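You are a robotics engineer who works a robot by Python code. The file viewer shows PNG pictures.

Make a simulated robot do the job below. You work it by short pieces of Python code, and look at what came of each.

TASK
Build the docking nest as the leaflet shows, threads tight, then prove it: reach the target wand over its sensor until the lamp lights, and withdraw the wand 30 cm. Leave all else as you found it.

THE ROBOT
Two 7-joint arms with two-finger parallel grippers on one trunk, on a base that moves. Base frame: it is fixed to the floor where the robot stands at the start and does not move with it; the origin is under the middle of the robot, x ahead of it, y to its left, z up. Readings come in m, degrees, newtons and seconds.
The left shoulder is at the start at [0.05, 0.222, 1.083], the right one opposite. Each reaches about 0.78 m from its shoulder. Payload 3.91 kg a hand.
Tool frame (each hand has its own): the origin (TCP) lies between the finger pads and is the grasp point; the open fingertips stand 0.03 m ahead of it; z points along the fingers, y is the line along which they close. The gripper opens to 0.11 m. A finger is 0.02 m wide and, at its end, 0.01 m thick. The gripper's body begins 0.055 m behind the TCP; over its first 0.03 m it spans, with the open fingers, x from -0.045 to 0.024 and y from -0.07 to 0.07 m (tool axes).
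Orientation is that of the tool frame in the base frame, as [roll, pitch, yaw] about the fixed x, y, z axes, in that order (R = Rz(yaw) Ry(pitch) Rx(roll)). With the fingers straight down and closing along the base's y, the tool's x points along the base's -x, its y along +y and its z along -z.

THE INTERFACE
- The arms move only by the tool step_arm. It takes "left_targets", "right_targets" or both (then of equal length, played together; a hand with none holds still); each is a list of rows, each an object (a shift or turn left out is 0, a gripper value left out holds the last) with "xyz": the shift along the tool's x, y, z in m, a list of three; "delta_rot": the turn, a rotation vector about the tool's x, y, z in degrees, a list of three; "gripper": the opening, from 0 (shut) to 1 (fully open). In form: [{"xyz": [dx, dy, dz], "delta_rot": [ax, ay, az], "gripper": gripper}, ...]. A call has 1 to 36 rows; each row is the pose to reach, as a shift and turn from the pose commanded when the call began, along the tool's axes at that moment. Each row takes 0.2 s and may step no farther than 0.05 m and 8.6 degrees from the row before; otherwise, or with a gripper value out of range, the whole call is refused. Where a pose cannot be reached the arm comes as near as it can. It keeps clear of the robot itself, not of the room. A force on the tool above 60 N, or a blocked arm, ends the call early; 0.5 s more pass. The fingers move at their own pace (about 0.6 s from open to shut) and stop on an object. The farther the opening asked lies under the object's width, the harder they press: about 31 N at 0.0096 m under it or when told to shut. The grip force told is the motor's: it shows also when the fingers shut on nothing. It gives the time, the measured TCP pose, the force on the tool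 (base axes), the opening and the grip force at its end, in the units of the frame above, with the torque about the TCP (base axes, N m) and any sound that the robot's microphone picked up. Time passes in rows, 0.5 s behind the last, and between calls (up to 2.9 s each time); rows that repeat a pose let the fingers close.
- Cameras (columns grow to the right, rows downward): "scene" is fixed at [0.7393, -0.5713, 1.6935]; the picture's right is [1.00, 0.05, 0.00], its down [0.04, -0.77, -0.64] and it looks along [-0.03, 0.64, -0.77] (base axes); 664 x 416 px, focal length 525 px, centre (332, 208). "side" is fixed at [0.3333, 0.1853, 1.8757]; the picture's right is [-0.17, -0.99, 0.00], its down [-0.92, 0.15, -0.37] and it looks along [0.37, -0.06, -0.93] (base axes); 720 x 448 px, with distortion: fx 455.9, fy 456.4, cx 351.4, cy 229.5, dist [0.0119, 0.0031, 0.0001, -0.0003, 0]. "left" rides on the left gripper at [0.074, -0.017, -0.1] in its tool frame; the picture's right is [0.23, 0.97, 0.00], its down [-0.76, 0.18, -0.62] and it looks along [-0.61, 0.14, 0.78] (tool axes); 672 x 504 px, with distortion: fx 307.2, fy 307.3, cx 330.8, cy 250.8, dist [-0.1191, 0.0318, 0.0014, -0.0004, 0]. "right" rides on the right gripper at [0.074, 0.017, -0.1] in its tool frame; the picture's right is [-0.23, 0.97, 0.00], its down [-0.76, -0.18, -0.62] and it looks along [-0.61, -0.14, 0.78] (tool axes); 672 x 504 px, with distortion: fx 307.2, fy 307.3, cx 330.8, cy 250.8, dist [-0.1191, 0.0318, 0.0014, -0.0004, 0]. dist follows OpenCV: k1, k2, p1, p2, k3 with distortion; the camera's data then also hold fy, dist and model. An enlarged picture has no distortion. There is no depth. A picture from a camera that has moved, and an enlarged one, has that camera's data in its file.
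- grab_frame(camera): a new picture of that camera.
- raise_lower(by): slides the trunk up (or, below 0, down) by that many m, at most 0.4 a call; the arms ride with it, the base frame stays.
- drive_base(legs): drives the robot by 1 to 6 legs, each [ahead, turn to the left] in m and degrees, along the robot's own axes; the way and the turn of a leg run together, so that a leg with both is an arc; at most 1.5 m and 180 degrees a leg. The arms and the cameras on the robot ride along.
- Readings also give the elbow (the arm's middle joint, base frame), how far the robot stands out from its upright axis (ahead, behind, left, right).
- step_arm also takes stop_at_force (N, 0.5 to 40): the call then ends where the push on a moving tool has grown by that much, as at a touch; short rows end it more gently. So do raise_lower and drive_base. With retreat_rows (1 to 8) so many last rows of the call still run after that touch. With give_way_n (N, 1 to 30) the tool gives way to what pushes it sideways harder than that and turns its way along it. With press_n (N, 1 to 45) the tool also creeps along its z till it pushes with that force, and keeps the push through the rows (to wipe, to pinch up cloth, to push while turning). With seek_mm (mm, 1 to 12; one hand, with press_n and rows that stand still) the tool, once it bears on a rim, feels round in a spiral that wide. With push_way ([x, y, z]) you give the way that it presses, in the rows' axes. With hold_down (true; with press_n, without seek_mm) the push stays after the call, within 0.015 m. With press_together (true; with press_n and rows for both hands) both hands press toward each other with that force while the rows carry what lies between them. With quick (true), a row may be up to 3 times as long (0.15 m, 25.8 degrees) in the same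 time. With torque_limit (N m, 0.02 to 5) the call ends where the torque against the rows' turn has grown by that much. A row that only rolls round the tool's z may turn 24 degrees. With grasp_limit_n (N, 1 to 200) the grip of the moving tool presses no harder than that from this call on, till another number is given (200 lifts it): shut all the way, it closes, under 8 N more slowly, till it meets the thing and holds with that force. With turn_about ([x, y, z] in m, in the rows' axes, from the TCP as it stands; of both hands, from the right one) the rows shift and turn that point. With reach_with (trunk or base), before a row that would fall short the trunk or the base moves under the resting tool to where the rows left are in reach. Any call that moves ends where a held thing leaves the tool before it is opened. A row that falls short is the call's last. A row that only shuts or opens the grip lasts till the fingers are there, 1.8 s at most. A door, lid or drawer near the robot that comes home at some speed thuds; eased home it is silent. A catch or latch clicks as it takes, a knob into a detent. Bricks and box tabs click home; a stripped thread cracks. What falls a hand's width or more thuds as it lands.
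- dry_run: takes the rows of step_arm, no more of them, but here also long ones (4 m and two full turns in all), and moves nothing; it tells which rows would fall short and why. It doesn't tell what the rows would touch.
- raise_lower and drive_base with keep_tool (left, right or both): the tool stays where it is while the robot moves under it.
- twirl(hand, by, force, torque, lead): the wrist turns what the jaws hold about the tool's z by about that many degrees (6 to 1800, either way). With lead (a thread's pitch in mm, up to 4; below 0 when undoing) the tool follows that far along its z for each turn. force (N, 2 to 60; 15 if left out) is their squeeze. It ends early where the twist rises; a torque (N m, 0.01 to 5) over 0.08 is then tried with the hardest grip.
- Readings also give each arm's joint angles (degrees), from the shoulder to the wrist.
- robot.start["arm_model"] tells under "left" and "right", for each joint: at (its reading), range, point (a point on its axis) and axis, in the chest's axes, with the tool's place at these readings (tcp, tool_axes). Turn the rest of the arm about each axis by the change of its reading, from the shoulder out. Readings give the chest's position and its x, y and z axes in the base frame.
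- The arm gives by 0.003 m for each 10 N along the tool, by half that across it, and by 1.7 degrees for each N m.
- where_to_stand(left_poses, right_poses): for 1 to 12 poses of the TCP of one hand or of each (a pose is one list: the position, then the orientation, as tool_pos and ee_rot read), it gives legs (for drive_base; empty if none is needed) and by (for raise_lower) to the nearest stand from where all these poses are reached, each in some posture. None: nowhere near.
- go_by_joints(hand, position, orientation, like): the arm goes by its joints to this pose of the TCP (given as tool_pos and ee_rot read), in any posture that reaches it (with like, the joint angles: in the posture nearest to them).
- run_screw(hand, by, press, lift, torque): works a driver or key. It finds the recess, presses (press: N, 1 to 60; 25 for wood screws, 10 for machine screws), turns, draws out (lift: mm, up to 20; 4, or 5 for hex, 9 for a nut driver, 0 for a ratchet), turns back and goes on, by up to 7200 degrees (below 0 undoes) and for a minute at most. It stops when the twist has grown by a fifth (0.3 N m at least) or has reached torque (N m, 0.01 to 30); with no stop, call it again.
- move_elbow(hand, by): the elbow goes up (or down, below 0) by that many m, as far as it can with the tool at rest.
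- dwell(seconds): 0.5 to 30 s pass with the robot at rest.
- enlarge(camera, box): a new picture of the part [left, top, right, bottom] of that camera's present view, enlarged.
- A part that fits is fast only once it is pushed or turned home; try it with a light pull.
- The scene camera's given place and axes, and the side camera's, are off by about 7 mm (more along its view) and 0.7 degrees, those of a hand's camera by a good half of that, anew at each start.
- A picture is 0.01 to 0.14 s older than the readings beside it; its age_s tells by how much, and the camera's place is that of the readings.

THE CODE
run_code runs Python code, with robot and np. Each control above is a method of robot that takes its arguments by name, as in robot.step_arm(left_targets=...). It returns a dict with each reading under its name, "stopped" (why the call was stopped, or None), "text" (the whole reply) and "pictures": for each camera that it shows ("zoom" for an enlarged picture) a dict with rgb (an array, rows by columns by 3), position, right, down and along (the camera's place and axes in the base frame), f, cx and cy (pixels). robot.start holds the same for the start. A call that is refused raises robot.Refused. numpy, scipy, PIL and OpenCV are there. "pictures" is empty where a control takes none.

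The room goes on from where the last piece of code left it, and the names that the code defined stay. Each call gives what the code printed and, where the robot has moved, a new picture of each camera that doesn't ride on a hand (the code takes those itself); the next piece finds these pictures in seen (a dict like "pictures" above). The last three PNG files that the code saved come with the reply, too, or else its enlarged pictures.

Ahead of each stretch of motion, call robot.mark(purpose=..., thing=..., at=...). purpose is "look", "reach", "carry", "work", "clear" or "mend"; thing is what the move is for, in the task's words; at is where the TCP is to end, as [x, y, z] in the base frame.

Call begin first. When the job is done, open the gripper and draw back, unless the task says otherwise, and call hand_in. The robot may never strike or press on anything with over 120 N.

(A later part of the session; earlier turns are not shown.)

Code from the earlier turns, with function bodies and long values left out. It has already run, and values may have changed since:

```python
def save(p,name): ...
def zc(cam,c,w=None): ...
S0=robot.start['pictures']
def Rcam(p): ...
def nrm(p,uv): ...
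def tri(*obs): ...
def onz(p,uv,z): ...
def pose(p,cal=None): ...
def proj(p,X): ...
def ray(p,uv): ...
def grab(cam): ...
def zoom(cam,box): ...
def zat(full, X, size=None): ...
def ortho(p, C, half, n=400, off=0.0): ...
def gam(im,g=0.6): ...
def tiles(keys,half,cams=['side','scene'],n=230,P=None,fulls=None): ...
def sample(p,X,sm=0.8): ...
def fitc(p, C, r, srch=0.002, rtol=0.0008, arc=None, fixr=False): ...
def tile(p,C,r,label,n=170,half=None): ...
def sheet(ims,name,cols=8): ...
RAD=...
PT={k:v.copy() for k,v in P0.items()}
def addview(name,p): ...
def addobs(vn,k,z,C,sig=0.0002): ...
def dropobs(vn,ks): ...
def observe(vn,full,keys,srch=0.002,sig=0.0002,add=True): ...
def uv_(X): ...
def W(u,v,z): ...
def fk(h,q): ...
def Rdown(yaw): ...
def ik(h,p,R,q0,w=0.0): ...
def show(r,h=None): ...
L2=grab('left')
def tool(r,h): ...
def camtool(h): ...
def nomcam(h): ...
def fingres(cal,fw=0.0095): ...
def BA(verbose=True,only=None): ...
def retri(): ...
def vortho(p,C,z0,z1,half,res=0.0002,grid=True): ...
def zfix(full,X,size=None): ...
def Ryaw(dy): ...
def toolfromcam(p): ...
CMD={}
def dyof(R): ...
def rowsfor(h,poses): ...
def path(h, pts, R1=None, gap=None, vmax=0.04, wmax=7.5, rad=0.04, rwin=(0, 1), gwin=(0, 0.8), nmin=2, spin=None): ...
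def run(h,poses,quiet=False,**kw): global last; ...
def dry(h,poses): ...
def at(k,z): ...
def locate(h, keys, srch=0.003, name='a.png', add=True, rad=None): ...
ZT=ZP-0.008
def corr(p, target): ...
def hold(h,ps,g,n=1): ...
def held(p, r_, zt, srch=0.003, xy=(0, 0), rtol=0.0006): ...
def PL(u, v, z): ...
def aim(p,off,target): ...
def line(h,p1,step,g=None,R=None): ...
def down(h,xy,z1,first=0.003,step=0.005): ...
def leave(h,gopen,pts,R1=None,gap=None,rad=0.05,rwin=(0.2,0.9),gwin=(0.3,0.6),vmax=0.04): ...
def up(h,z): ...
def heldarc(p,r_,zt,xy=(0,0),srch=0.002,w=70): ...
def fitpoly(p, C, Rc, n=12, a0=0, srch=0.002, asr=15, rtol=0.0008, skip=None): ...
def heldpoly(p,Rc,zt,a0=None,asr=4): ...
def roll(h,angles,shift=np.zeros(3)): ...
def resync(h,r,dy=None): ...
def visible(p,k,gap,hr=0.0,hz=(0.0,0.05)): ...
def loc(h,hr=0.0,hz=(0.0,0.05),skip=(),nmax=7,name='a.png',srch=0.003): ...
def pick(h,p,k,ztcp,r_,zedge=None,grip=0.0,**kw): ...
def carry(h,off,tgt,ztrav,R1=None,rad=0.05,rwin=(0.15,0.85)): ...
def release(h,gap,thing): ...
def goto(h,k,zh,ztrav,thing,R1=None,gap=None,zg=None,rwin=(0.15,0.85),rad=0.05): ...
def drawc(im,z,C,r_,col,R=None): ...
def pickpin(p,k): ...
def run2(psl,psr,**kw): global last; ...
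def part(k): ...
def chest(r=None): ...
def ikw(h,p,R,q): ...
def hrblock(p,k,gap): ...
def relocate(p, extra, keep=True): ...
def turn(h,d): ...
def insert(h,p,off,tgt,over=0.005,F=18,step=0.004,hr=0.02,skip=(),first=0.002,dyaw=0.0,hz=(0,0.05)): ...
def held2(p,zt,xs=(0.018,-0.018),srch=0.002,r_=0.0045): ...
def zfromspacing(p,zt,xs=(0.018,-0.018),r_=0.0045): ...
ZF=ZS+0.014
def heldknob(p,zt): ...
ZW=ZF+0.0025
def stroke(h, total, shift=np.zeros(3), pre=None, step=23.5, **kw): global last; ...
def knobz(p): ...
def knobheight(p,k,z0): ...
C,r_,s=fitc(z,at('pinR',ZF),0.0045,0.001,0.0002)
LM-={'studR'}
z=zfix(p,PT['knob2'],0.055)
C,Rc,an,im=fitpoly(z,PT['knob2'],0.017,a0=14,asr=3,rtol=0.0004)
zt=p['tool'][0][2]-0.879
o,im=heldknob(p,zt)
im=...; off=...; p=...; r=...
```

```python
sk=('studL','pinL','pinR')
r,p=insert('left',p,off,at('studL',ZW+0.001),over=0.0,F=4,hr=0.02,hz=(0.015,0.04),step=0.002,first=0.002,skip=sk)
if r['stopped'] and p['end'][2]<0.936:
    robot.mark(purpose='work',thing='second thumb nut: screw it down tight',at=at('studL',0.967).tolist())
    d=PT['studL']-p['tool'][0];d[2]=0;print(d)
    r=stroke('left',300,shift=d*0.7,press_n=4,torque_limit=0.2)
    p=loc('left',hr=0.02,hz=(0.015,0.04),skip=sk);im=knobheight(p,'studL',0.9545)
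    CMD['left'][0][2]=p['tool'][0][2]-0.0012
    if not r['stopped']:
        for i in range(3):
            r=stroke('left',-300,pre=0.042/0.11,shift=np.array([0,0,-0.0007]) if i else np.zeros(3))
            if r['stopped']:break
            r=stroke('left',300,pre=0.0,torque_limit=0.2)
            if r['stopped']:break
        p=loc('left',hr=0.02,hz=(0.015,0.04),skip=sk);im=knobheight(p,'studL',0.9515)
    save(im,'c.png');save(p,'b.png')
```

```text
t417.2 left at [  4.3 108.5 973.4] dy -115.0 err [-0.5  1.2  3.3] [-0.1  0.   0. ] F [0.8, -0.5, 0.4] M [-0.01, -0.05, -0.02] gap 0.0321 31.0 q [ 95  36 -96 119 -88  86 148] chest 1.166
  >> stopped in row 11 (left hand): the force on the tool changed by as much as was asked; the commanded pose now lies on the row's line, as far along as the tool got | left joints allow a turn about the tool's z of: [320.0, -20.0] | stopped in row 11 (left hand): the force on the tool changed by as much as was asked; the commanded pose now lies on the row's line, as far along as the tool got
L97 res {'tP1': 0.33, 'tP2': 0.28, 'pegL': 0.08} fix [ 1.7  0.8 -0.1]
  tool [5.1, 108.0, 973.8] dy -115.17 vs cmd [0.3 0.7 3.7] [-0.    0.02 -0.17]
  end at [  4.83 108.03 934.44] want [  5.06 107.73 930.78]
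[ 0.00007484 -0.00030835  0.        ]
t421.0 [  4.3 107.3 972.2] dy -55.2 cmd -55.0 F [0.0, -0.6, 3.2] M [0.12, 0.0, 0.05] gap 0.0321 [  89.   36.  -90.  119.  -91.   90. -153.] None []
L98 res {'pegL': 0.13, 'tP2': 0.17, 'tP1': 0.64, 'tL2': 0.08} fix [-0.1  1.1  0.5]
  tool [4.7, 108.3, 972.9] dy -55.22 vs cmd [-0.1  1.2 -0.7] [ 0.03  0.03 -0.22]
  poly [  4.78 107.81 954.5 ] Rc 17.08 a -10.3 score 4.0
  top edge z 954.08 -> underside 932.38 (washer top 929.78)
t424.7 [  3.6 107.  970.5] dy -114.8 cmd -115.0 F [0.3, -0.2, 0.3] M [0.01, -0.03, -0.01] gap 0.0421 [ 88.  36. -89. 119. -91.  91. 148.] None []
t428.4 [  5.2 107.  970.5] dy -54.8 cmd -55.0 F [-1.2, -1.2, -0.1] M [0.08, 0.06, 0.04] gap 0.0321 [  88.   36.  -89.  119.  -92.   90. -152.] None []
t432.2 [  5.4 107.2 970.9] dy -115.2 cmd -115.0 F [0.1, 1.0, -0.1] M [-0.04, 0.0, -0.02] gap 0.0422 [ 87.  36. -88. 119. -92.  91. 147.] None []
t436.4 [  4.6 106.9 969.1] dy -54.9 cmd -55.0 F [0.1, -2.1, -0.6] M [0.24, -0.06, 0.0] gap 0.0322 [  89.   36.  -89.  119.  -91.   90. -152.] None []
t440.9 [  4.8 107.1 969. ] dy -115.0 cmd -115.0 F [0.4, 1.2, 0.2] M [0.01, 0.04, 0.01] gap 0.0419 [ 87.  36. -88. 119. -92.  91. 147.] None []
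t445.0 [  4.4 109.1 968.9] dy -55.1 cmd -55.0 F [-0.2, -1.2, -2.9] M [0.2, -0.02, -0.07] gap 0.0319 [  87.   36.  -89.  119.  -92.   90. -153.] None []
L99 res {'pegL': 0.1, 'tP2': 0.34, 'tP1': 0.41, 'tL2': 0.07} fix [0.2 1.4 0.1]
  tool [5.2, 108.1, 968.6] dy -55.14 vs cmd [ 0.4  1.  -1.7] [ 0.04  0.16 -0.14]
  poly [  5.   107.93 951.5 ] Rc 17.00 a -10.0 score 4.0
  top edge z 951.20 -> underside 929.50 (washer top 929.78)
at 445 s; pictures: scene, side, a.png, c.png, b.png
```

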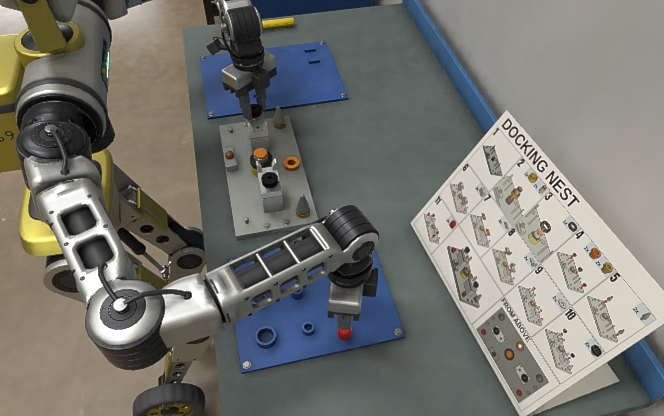

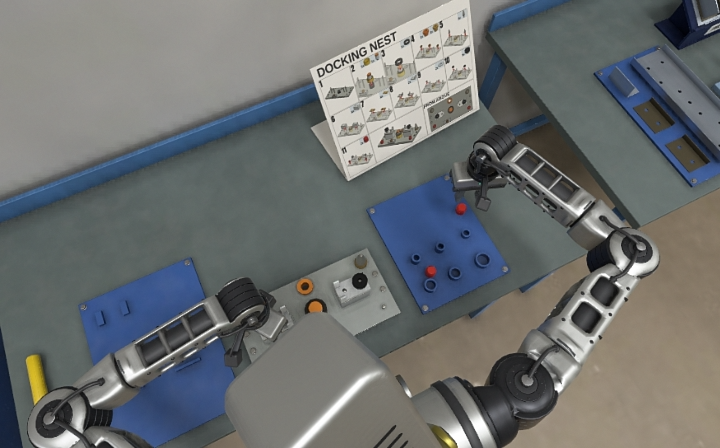

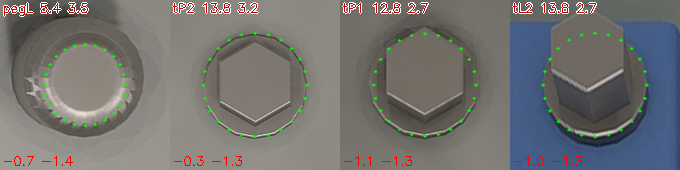

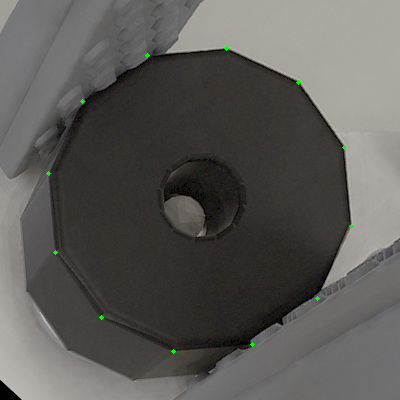

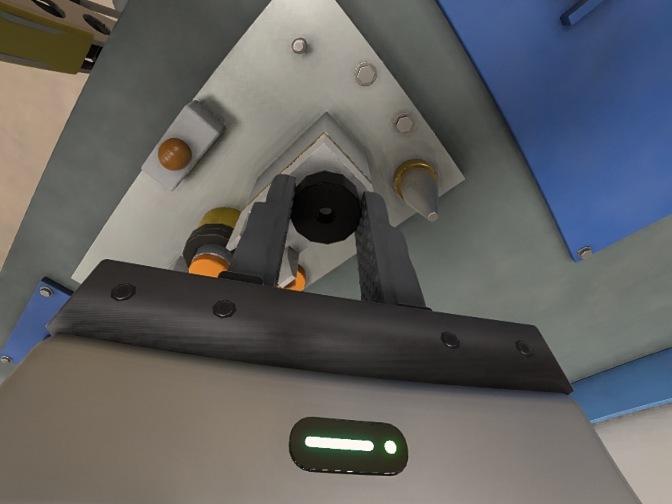

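```python
r=robot.twirl(hand='left',by=600,force=15,torque=0.42,lead=1.25);last=r
show(r,'left');resync('left',r);print(dyof(CMD['left'][1]),uv_(CMD['left'][0]))
p=loc('left',hr=0.02,hz=(0.015,0.04),skip=sk);save(p,'b.png')
im=knobheight(p,'studL',0.9505)
z=zat(S0['scene'],at('studL',0.935));save(vortho(z,PT['studL'],0.895,0.965,0.03,0.0001),'c.png')
```

```text
{'stopped': 'it turns too hard, or the strokes slip, at about 0.34 N m', 'clock': 478.3, 'left_tool_pos': [0.5327, 0.3339, 0.9664], 'left_ee_rot': [179.8, -0.4, -105.3], 'left_force': [-0.1, 0.2, -0.8], 'left_mean force': [-0.13, -0.11, 0.05], 'left_moment': [0.03, -0.01, -0.03], 'left_finger_gap': 0.0503, 'left_gripper_force': 0.1, 'left_joint angles': [78.5, 35.7, -80.3, 118.6, -96.4, 96.8, -39.8], 'left_elbow': [0.3959, 0.5889, 1.1215], 'chest position': [0.2158, 0.1388, 1.1695]}
  >> fingers rolled: 235.0 | strokes: 4 | stopped: it turns too hard, or the strokes slip, at about 0.34 N m
58.620000000000005 [  5.79682393 107.86785229 966.4       ]
L100 res {'pegL': 0.07, 'tL3': 0.11} fix [ 0.7 -0.  -0.1]
  tool [5.0, 108.8, 966.5] dy 58.47 vs cmd [-0.8  0.9  0.1] [-0.48  0.42 -0.15]
  poly [  4.76 108.08 950.5 ] Rc 16.99 a 10.8 score 4.7
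  top edge z 950.88 -> underside 929.18 (washer top 929.78)
at 478 s; pictures: scene, side, a.png, b.png, c.png
```

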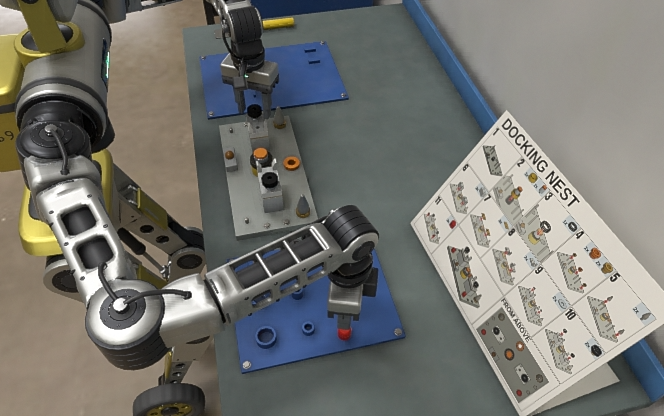

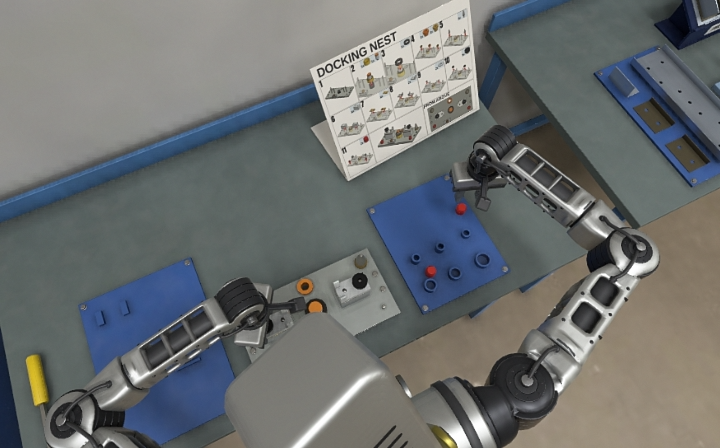

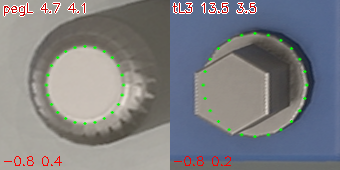

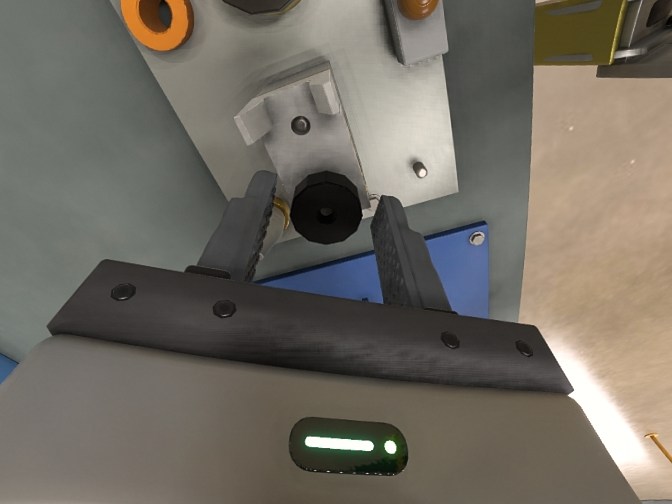

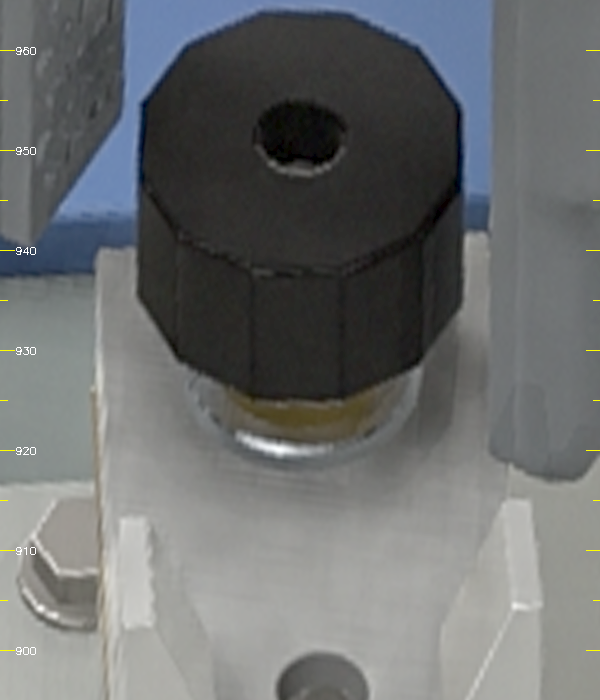

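```python
d=PT['studL']-p['tool'][0];d[2]=0
p0=CMD['left'][0]+d*0.7+[0,0,-0.002];Ra=Ryaw(55.8+0.15)
r=run('left',[(p0,Ra,None),(p0,Ra,0.0)])
r=run('left',roll('left',np.arange(1.5,16.6,1.5)),torque_limit=0.5)
print(r['left_moment'],r['left_finger_gap'],r['left_gripper_force'])
p=loc('left',hr=0.02,hz=(0.015,0.04),skip=sk);im=knobheight(p,'studL',0.9505);save(im,'c.png')
```

```text
t479.0 left at [  6.1 107.9 965.2] dy 56.1 err [0.3 0.7 0.8] [-0.3  0.3  0.2] F [-0.4, -0.1, 0.6] M [0.02, 0.0, 0.1] gap 0.0322 31.3 q [ 78  36 -80 119 -97  97 -42] chest 1.1695
  >> None | left joints allow a turn about the tool's z of: [130.0, -210.0]
t481.9 left at [  6.2 107.6 965.1] dy 39.9 err [0.4 0.5 0.7] [0.  0.4 0.5] F [-0.6, 2.6, 3.5] M [0.04, 0.06, 0.33] gap 0.0322 31.1 q [ 79  36 -81 118 -96  96 -58] chest 1.1695
  >> None | left joints allow a turn about the tool's z of: [110.0, -230.0]
[0.04, 0.06, 0.33] 0.0322 31.1
L101 res {'pegL': 0.15, 'bushO': 0.16, 'tL3': 0.18} fix [ 0.  -0.1  0.1]
  tool [4.9, 108.3, 965.3] dy 39.88 vs cmd [-0.9  1.1  0.9] [-0.11  0.37  0.43]
  poly [  4.63 108.02 950.5 ] Rc 17.03 a -5.1 score 3.7
  top edge z 950.43 -> underside 928.73 (washer top 929.78)
at 482 s; pictures: scene, side, a.png, c.png
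```

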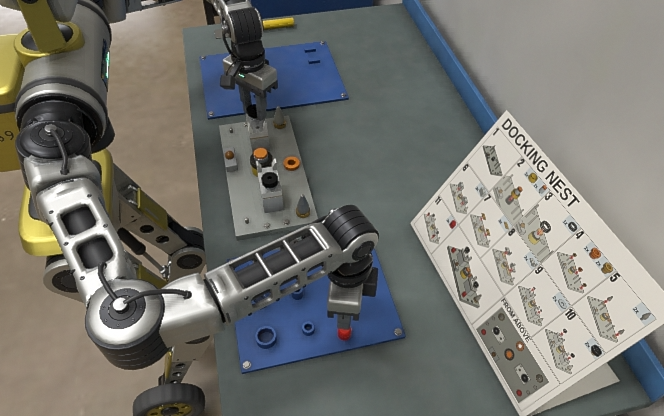

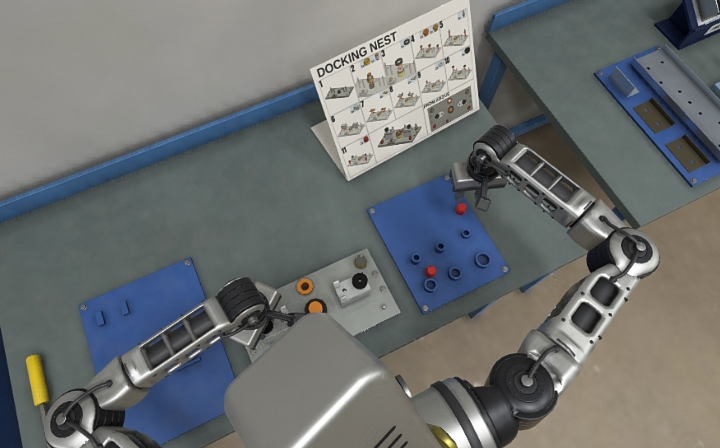

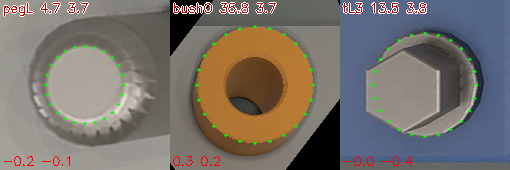

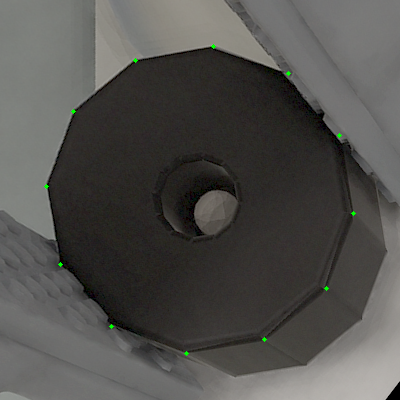

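```python
r=run('left',roll('left',np.arange(2,30.1,2)),torque_limit=0.2)
print(r['left_moment'],r['left_finger_gap'],r['left_gripper_force'])
p=loc('left',hr=0.02,hz=(0.015,0.04),skip=sk);im=knobheight(p,'studL',0.9505);save(im,'c.png')
```

```text
t485.1 left at [  6.3 107.5 965. ] dy 10.3 err [0.5 0.4 0.6] [-0.   0.5  0.9] F [-0.3, -0.5, 0.0] M [0.0, -0.02, 0.44] gap 0.0322 30.5 q [ 80  36 -82 118 -96  96 -88] chest 1.1695
  >> None | left joints allow a turn about the tool's z of: [80.0, -260.0]
[0.0, -0.02, 0.44] 0.0322 30.5
L102 res {'sensorE': 0.42, 'pegL': 0.07, 'tP2': 0.13, 'bushO': 0.23, 'tL3': 0.18} fix [-0.5  0.4  0.7]
  tool [5.4, 107.9, 965.4] dy 10.28 vs cmd [-0.4  0.8  1. ] [-0.1   0.53  0.83]
  poly [  4.95 107.74 950.5 ] Rc 17.04 a -3.9 score 3.8
  top edge z 950.34 -> underside 928.64 (washer top 929.78)
at 485 s; pictures: scene, side, a.png, c.png
```

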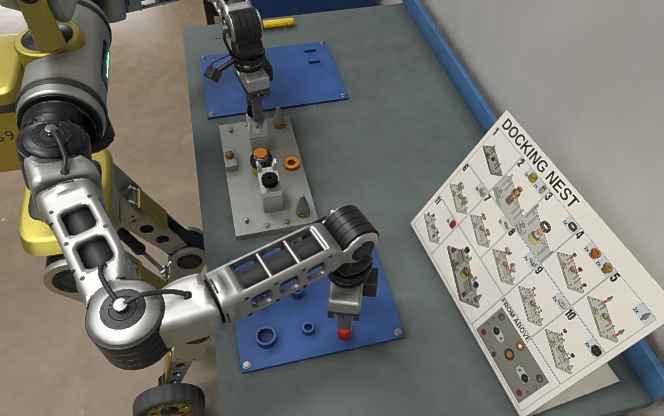

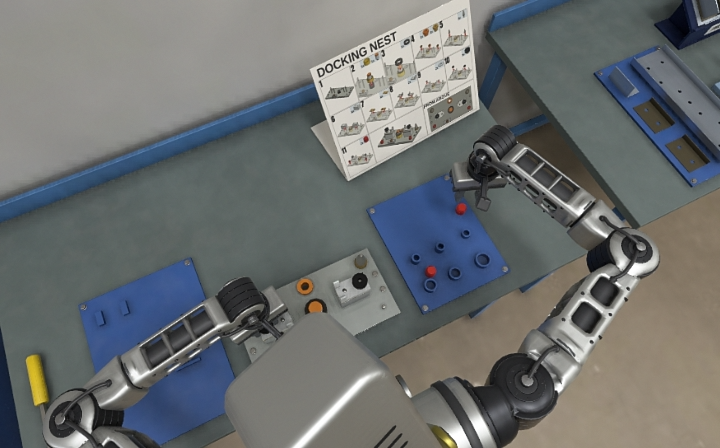

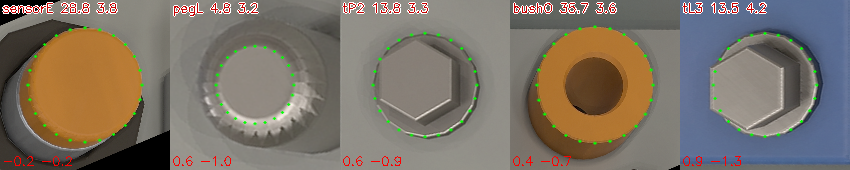

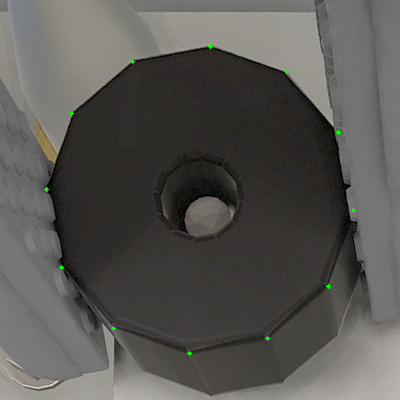

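```python
r=run('left',roll('left',np.arange(2,30.1,2)),torque_limit=0.14)
print(r['left_moment'],r['left_finger_gap'],r['left_gripper_force'])
p=loc('left',hr=0.02,hz=(0.015,0.04),skip=sk);im=knobheight(p,'studL',0.9505);save(im,'c.png')
```

```text
t487.0 left at [  6.5 107.4 965. ] dy -1.1 err [0.7 0.2 0.6] [-0.1  0.3 19.5] F [0.4, 0.3, -0.9] M [-0.01, -0.02, -0.17] gap 0.0321 30.6 q [ 80  36 -82 118 -96  96 -99] chest 1.1695
  >> stopped in row 7 (left hand): the torque grew by the amount asked; the commanded pose is now the measured one | left joints allow a turn about the tool's z of: [70.0, -270.0] | stopped in row 7 (left hand): the torque grew by the amount asked; the commanded pose is now the measured one
[-0.01, -0.02, -0.17] 0.0321 30.6
L103 res {'sensorE': 0.33, 'pegL': 0.2, 'tP2': 0.13, 'tL3': 0.13, 'bushO': 0.3} fix [-0.3  0.3  0.3]
  tool [5.5, 107.9, 965.4] dy -1.11 vs cmd [-0.3  0.8  1. ] [-0.1   0.36 19.44]
  poly [  5.19 107.88 950.5 ] Rc 16.86 a 17.0 score 3.8
  top edge z 950.74 -> underside 929.04 (washer top 929.78)
at 487 s; pictures: scene, side, a.png, c.png
```

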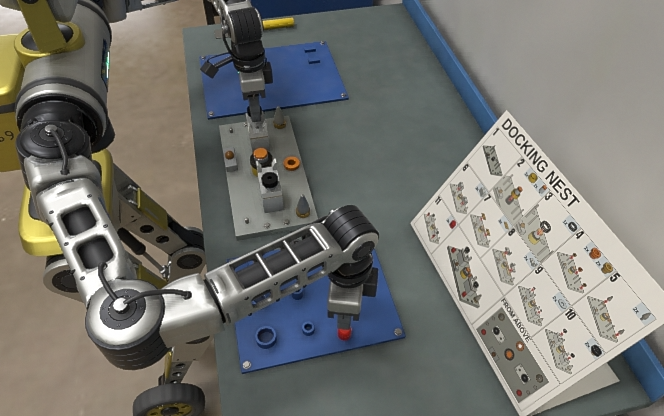

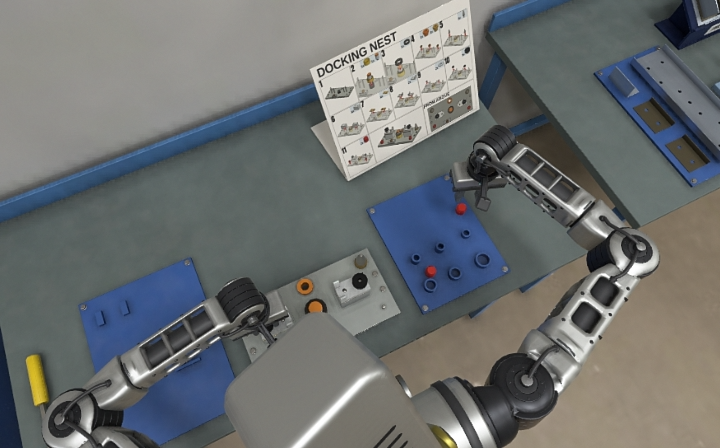

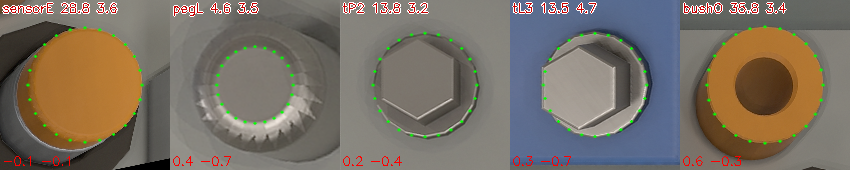

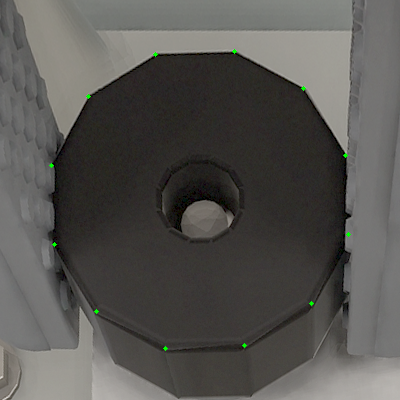

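```python
CMD['left'][1]=Ryaw(-1.1);CMD['left'][0]=p['tool'][0].copy()
r=release('left',0.046,'second thumb nut')
r=goto('left','studR',0.9655,1.008,'first thumb nut',Ryaw(31.5),rad=0.03)
p=loc('left',hr=0.02,hz=(0.015,0.04),skip=sk);im=knobheight(p,'studR',0.9505)
d=PT['studR']-p['tool'][0];d[2]=0;print(d)
robot.mark(purpose='work',thing='first thumb nut: final twist',at=at('studR',0.9655).tolist())
p0=CMD['left'][0]+d*0.8;Ra=CMD['left'][1]
r=run('left',[(p0,Ra,0.0),(p0,Ra,0.0)])
r=run('left',roll('left',np.arange(2,60.1,2)),torque_limit=0.55)
print(r['left_moment'],r['left_finger_gap'],r['left_gripper_force'])
p=loc('left',hr=0.02,hz=(0.015,0.04),skip=sk);im=knobheight(p,'studR',0.9505);save(im,'c.png')
```

```text
t487.5 left at [  6.5 107.3 965. ] dy -0.6 err [ 1.  -0.7 -0.4] [-0.2  0.4  0.5] F [-0.4, 0.4, 0.1] M [0.03, -0.01, 0.01] gap 0.046 0.0 q [ 80  36 -82 118 -96  96 -99] chest 1.1695
  >> None | left joints allow a turn about the tool's z of: [70.0, -270.0]
t489.9 left at [   6.8 -108.7  963.9] dy 31.7 err [ 1.7 -0.8 -1.6] [-0.   0.4  0.2] F [0.5, -0.3, 0.0] M [0.03, -0.01, 0.01] gap 0.046 0.0 q [ 83  -6 -86  84 -97  94 -58] chest 1.1695
  >> None | left joints allow a turn about the tool's z of: [110.0, -230.0]
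L104 res {'pegR': 0.17, 'tP4': 0.33, 'tP3': 0.19, 'tR1': 0.3, 'pegL': 0.08, 'tL3': 0.22} fix [-0.7  0.1 -0.1]
  tool [6.6, -107.8, 965.0] dy 31.74 vs cmd [ 1.6 -0.  -0.5] [-0.02  0.41  0.24]
  poly [   5.12 -107.87  950.5 ] Rc 17.07 a -13.3 score 4.6
  top edge z 950.51 -> underside 928.81 (washer top 929.78)
[-0.00151311 -0.00041311  0.        ]
t490.5 left at [   5.8 -108.3  964.7] dy 32.0 err [ 2.  -0.5 -0.8] [0.1 0.4 0.5] F [0.1, -0.3, -0.7] M [0.0, -0.18, -0.09] gap 0.032 31.0 q [ 83  -6 -86  85 -97  94 -58] chest 1.1695
  >> None | left joints allow a turn about the tool's z of: [110.0, -230.0]
t493.9 left at [   5.7 -108.6  964.7] dy 18.0 err [ 1.9 -0.8 -0.8] [-0.1  0.3 46.5] F [-0.2, 0.0, -0.4] M [-0.08, -0.02, -0.15] gap 0.0319 30.6 q [ 84  -6 -86  85 -96  94 -72] chest 1.1695
  >> stopped in row 9 (left hand): the torque grew by the amount asked; the commanded pose is now the measured one | left joints allow a turn about the tool's z of: [100.0, -250.0] | stopped in row 9 (left hand): the torque grew by the amount asked; the commanded pose is now the measured one
[-0.08, -0.02, -0.15] 0.0319 30.6
L105 res {'pegR': 0.25, 'tP4': 0.35, 'sensorE': 0.1, 'tP3': 0.26, 'tR1': 0.51, 'pegL': 0.42, 'tP2': 0.77} fix [-0.6 -0.1 -1.4]
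  tool [5.7, -107.7, 965.6] dy 18.03 vs cmd [1.9 0.2 0.1] [ 0.09  0.28 46.53]
  poly [   5.32 -107.73  950.5 ] Rc 16.90 a 5.6 score 3.9
  top edge z 950.92 -> underside 929.22 (washer top 929.78)
at 494 s; pictures: scene, side, a.png, c.png
```

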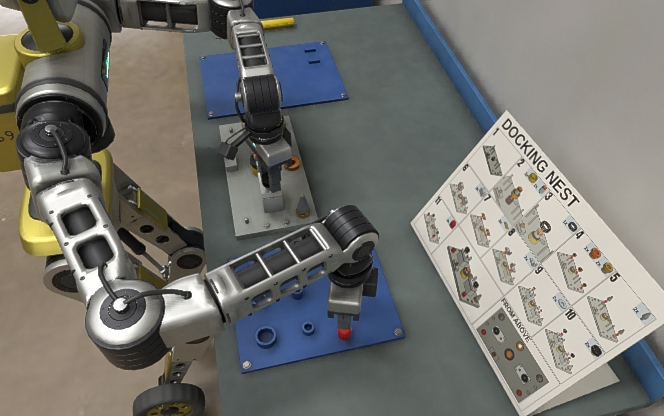

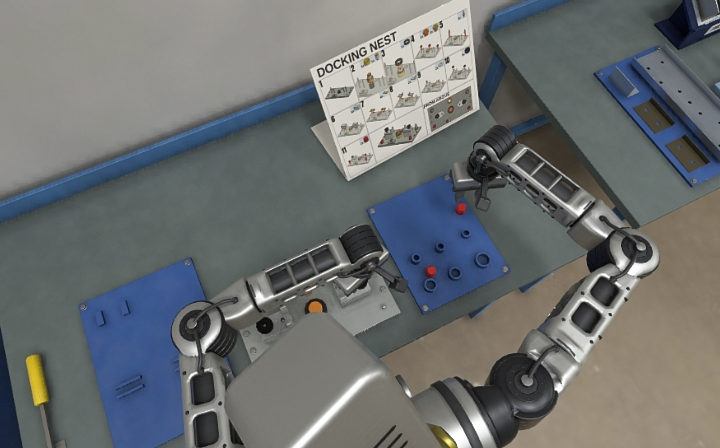

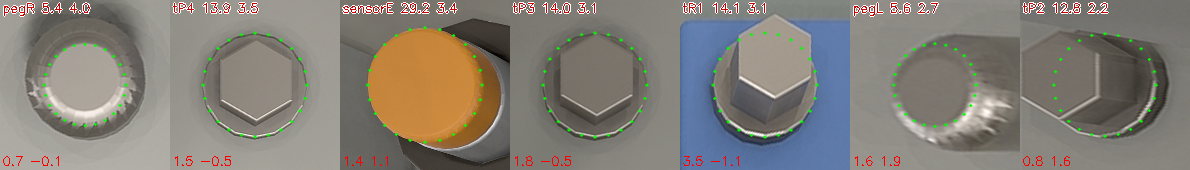

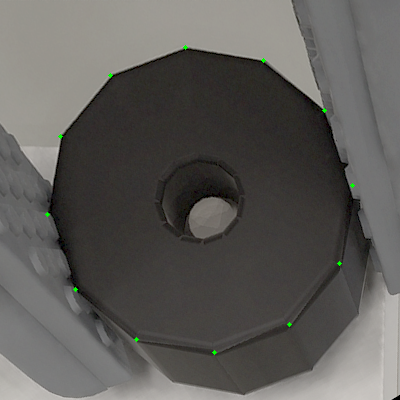

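```python
CMD['left'][1]=Ryaw(18.0);CMD['left'][0]=p['tool'][0].copy()
r=release('left',0.046,'first thumb nut')
robot.mark(purpose='reach',thing='ring nut',at=at('boss',0.9215).tolist())
r=run('left',path('left',[up('left',1.008),at('boss',1.008),at('boss',0.96)],Ryaw(47.4),gap=0.057,gwin=(0.3,0.6),rwin=(0.15,0.85),rad=0.03))
p=loc('left',skip=sk);save(p,'b.png')
z=zfix(p,at('boss',0.903),0.07);C,Rc,an,im=fitpoly(z,at('boss',0.903),0.0247,a0=2.4,asr=3,srch=0.0015,rtol=0.0004);save(im,'c.png')
```

```text
t494.4 left at [   5.6 -108.7  964.7] dy 18.5 err [-0.  -1.  -0.9] [-0.1  0.3  0.5] F [-0.2, 0.5, 0.6] M [-0.01, 0.03, -0.02] gap 0.046 0.0 q [ 84  -6 -86  85 -96  94 -71] chest 1.1695
  >> None | left joints allow a turn about the tool's z of: [100.0, -250.0]
t496.7 left at [ -1.1  -0.4 960.1] dy 48.1 err [-1.1 -0.4  0.1] [-0.2  0.2  0.7] F [-1.4, 0.9, 0.6] M [-0.03, -0.01, -0.02] gap 0.057 0.0 q [ 82  15 -86 107 -97  94 -41] chest 1.1695
  >> None | left joints allow a turn about the tool's z of: [130.0, -210.0]
L106 res {'sensorE': 0.07, 'tL3': 0.16} fix [0.5 0.5 0.8]
  tool [-0.8, 0.0, 959.6] dy 48.08 vs cmd [-0.8  0.  -0.4] [-0.15  0.31  0.68]
  poly [ -0.1   -0.09 903.  ] Rc 24.85 a 2.7 score 3.9
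at 497 s; pictures: scene, side, a.png, b.png, c.png
```

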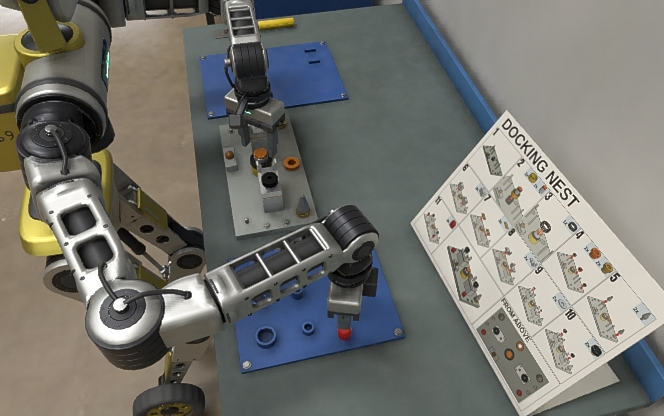

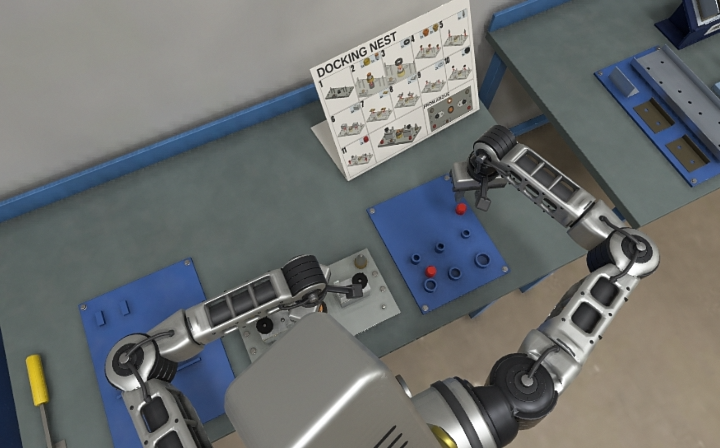

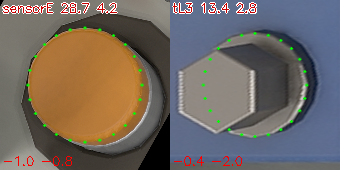

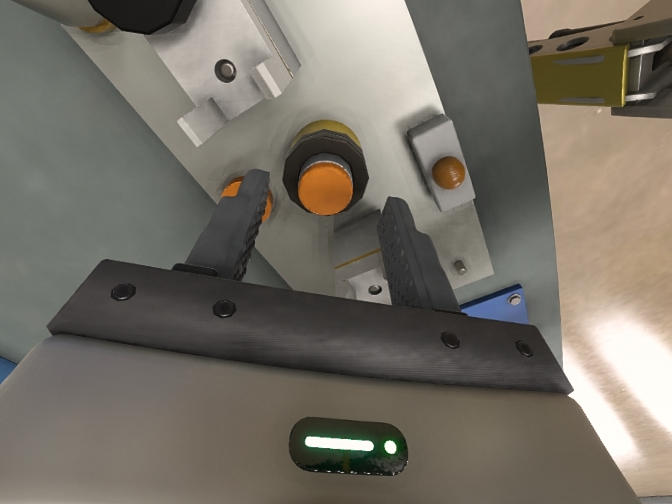

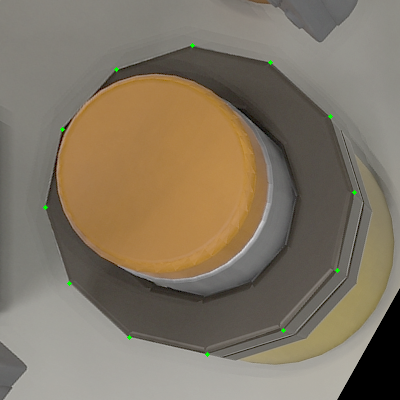

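```python
CMD['left'][1]=Ryaw(48.08)
r=run('left',hold('left',path('left',[aim(p,[0,0,0],at('boss',0.9222))],Ryaw(47.7),vmax=0.02),0.0))
m0=r['left_moment'][2]
robot.mark(purpose='work',thing='ring nut: final twist',at=at('boss',0.922).tolist())
r=run('left',roll('left',np.arange(1.5,30.1,1.5)),torque_limit=float(0.70-m0))
print(r['left_moment'],r['left_finger_gap'],r['left_gripper_force'])
p=loc('left',skip=sk)
z=zfix(p,at('boss',0.903),0.07);C,Rc,an,im=fitpoly(z,at('boss',0.903),0.0247,a0=0,asr=15,srch=0.0015,rtol=0.0004);save(im,'c.png')
```

```text
t498.0 left at [ -0.3  -1.2 921.8] dy 47.5 err [-1.  -1.2 -0.8] [-0.3  0.4 -0.2] F [0.6, 0.3, 0.6] M [-0.01, -0.04, 0.0] gap 0.048 30.7 q [  78   15  -89  105 -101   91  -42] chest 1.1695
  >> None | left joints allow a turn about the tool's z of: [130.0, -220.0]
t499.1 left at [ -0.3  -1.2 921.8] dy 45.9 err [-1.  -1.2 -0.8] [-0.2  0.4 28.2] F [0.2, 0.9, 0.1] M [0.03, 0.01, -0.23] gap 0.048 31.0 q [  78   15  -89  105 -101   91  -44] chest 1.1695
  >> stopped in row 3 (left hand): the torque grew by the amount asked; the commanded pose is now the measured one | left joints allow a turn about the tool's z of: [130.0, -220.0] | stopped in row 3 (left hand): the torque grew by the amount asked; the commanded pose is now the measured one
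[0.03, 0.01, -0.23] 0.048 31.0
L107 res {'sensorE': 0.12, 'pegL': 0.14} fix [-0.7 -0.1  0.1]
  tool [0.1, 0.2, 922.7] dy 45.83 vs cmd [-0.6  0.2  0.1] [-0.18  0.38 28.13]
  poly [ -0.09  -0.14 903.  ] Rc 24.98 a 1.6 score 2.9
at 499 s; pictures: scene, side, a.png, c.png
```

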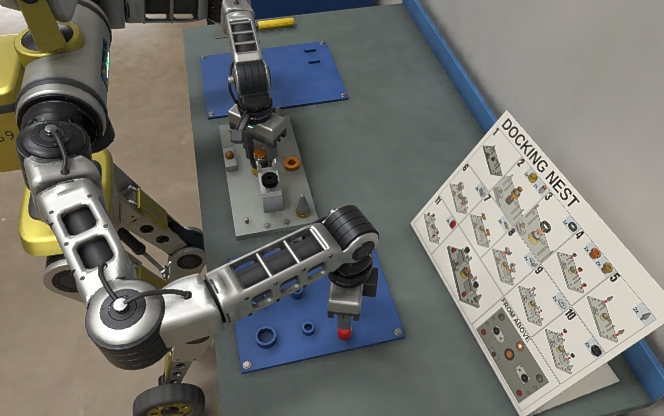

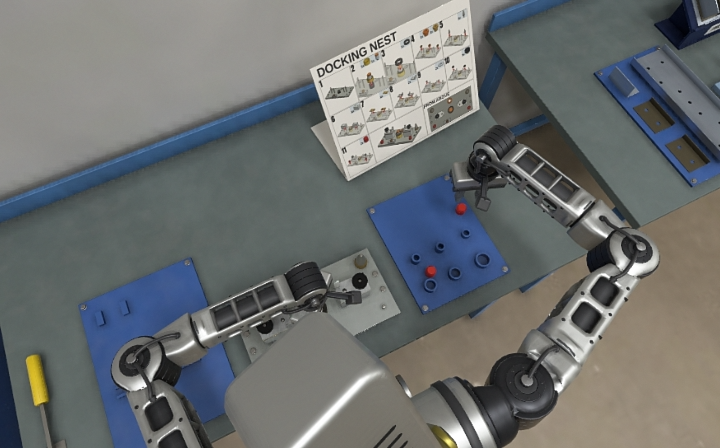

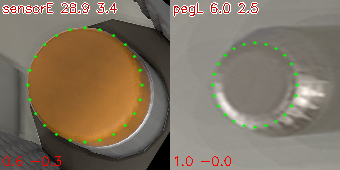

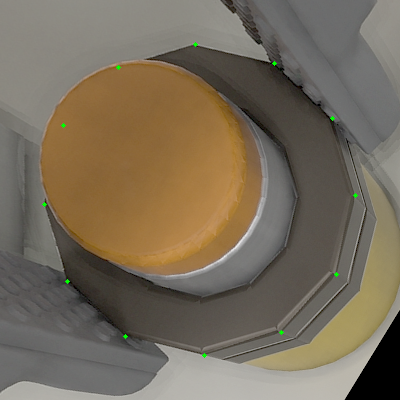

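```python
Zwc=zoom('scene',[205,0,315,69]);Zws=zoom('side',[0,335,150,448])
save(Zwc,'a.png')
ZTAB=ZT-0.006
Cw=W(0.07,0.58,0)
ims=[ortho(Zwc,[Cw[0],Cw[1],zz],0.14,560) for zz in(ZTAB+0.003,ZTAB+0.014)]+[ortho(S0['side'],[Cw[0],Cw[1],ZTAB+0.014],0.14,560)[:,140:420],ortho(L2,[Cw[0],Cw[1],ZTAB+0.003],0.14,560)[:,140:420]]
save(np.hstack([ims[0][:,140:420],ims[1][:,140:420],ims[2],ims[3]]),'b.png')
save(gam(zoom('side',[420,255,445,285])['rgb'],0.8),'c.png')
```

```text
at 499 s; pictures: a.png, b.png, c.png
```

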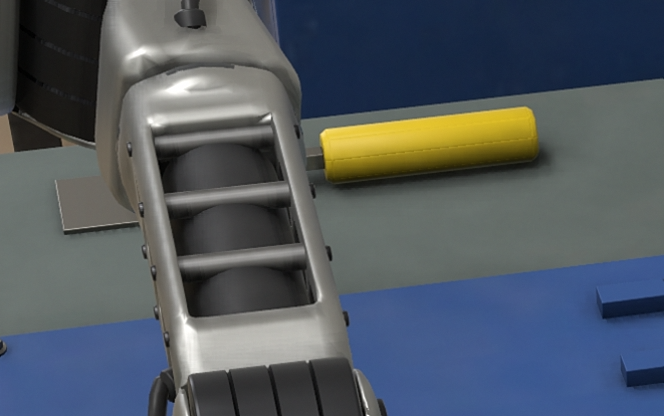

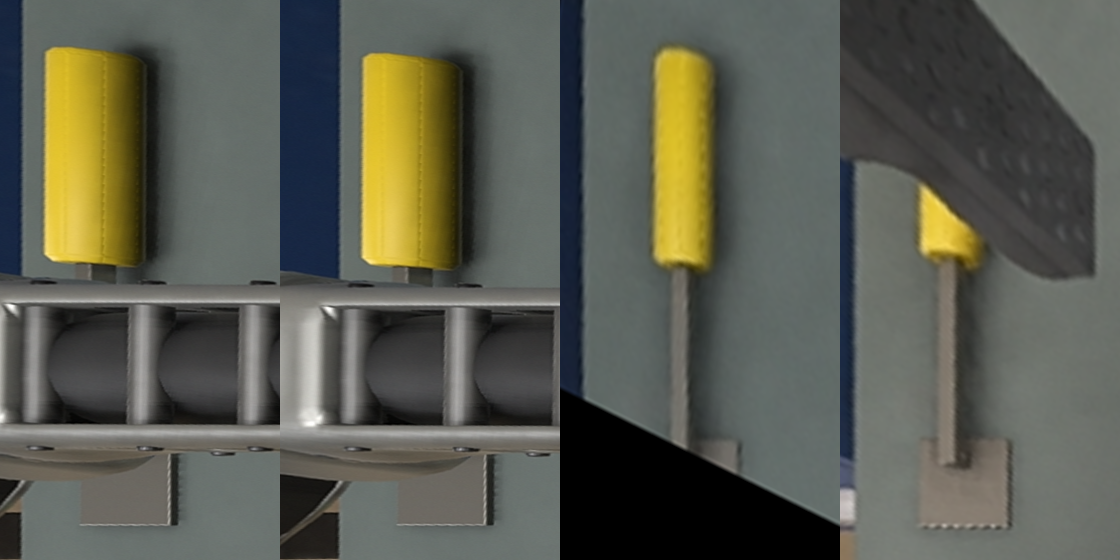

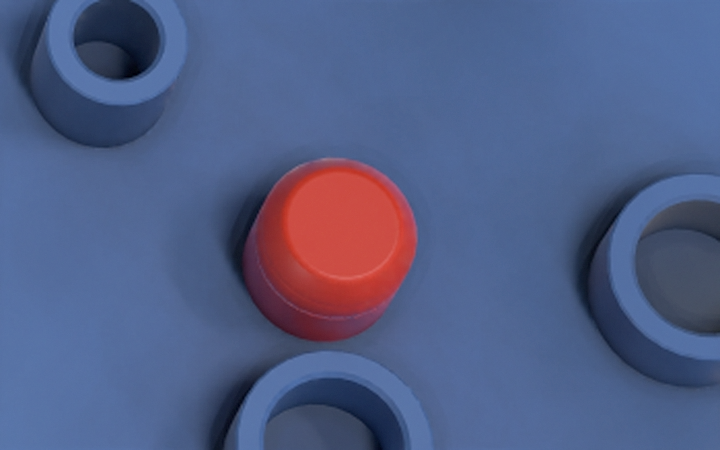

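```python
CMD['left'][1]=Ryaw(45.8);CMD['left'][0]=p['tool'][0].copy()
r=release('left',0.057,'ring nut')
pr=loc('right')
RAD['cap1']=RAD['cap2']=0.0085
z=zfix(pr,PT['cap2'],0.04);C,r_,s=fitc(z,PT['cap2'],0.0085,0.003,0.0005);print('cap2',uv_(C).round(2),r_);im=tile(z,C,r_,'cap2',300,0.02)
z2=zat(S0['scene'],PT['cap2']);C2,r2,s=fitc(z2,PT['cap2'],r_,0.003,0.0003);X,e=tri((z,proj(z,C)[0]),(z2,proj(z2,C2)[0]));print(uv_(X),e,r2)
save(np.hstack([im,tile(z2,C2,r2,'scene',300,0.02)]),'c.png');save(pr,'b.png')
GW=W(0.095,0.5873,0)
psl=path('left',[up('left',1.015),[GW[0],GW[1],1.015],[GW[0],GW[1],0.95]],Ryaw(180),gap=0.046,gwin=(0.3,0.6),rwin=(0.15,0.9),rad=0.05,wmax=8.3)
dry('left',psl)
```

```text
t499.7 left at [ -0.3  -1.3 921.9] dy 46.3 err [-0.4 -1.6 -0.8] [-0.3  0.3  0.5] F [0.8, 0.2, 0.5] M [0.0, -0.01, 0.01] gap 0.0567 0.0 q [  78   15  -89  105 -101   91  -43] chest 1.1695
  >> None | left joints allow a turn about the tool's z of: [130.0, -220.0]
R108 res {'tR1': 0.06} fix [-0.2  0.1 -0. ]
  tool [79.5, -421.1, 961.3] dy -19.94 vs cmd [-0.4 -0.6  1.3] [ 0.04 -0.14  0.06]
cap2 [  79.82 -420.89  881.28] 0.009233933056340174
[  79.61501111 -420.84413373  881.55292853] [np.float64(0.00010667051421418301), np.float64(0.00010667051421418076)] 0.009118183541754244
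25 every row is in reach
at 500 s; pictures: scene, side, a.png, c.png, b.png
```

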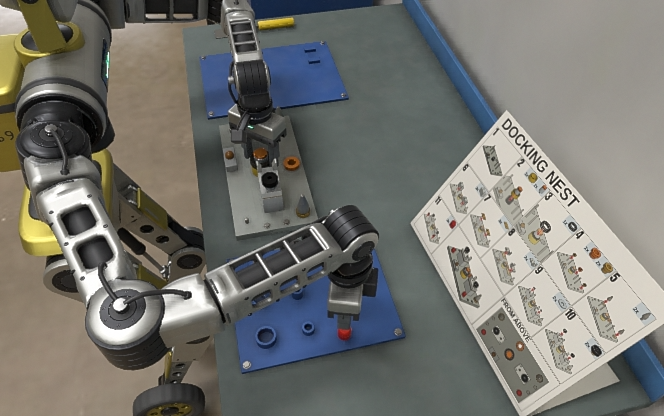

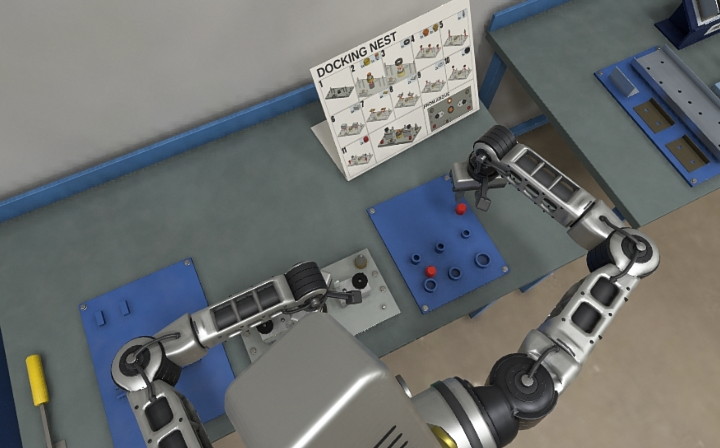

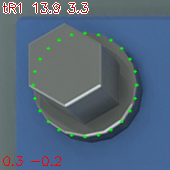

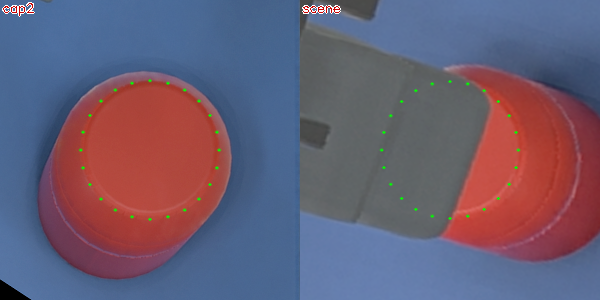

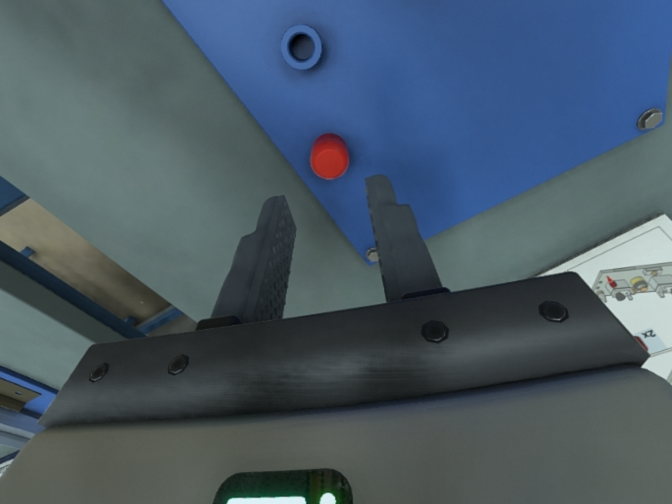

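```python
PT['cap2']=W(0.0802,-0.4210,ZT+0.024)
psr=path('right',[aim(pr,[0,0,0],at('cap2',0.8920))],vmax=0.02)
c0=CMD['right'];psr=[(c0[0].copy(),c0[1].copy(),None)]*(len(psl)-len(psr))+psr
psr=hold('right',psr,0.0)
robot.mark(purpose='reach',thing='first red cap (left hand draws clear to the wand)',at=at('cap2',0.892).tolist())
r=run2(psl,psr)
p=loc('right',hr=0.014,hz=(0.008,0.036),name=None)
zt=p['tool'][0][2]-PT['cap2'][2]
o,im=held(p,0.0085,zt,rtol=0.0003);o2,im2=heldarc(p,0.012,zt+0.0237,xy=(o[0],o[1]),srch=0.001,w=60);save(np.hstack([im,im2]),'c.png')
pl=loc('left');save(pl,'b.png')
```

```text
left [ 91.3 586.4 948.4] dy -179.4 [-3.3 -1.9 -1.6] [-0.5, -0.5, -0.1] 0.046 [ 74.  69. -73.  57. -96.  89. -13.]
right [  81.3 -421.1  891.1] dy -20.1 [ 0.9 -0.5  0.4] [-0.1, -0.4, 0.1] 0.0225 [  69.   72.  -80.   89.  -97.   79. -142.]
None 505.6
R109 res {} fix [0. 0. 0.]
  tool [81.4, -421.8, 890.5] dy -20.11 vs cmd [ 0.7 -1.4 -0.2] [ 0.2  -0.17 -0.11]
  held [1.65 0.4  9.25] dia 17.64 score 3.0
  low end [ 0.83  0.16 32.96] score 3.8
L110 res {} fix [0. 0. 0.]
  tool [89.2, 587.3, 948.2] dy -179.52 vs cmd [-5.8 -0.  -1.8] [-0.16  0.36  0.48]
at 506 s; pictures: scene, side, c.png, b.png
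```

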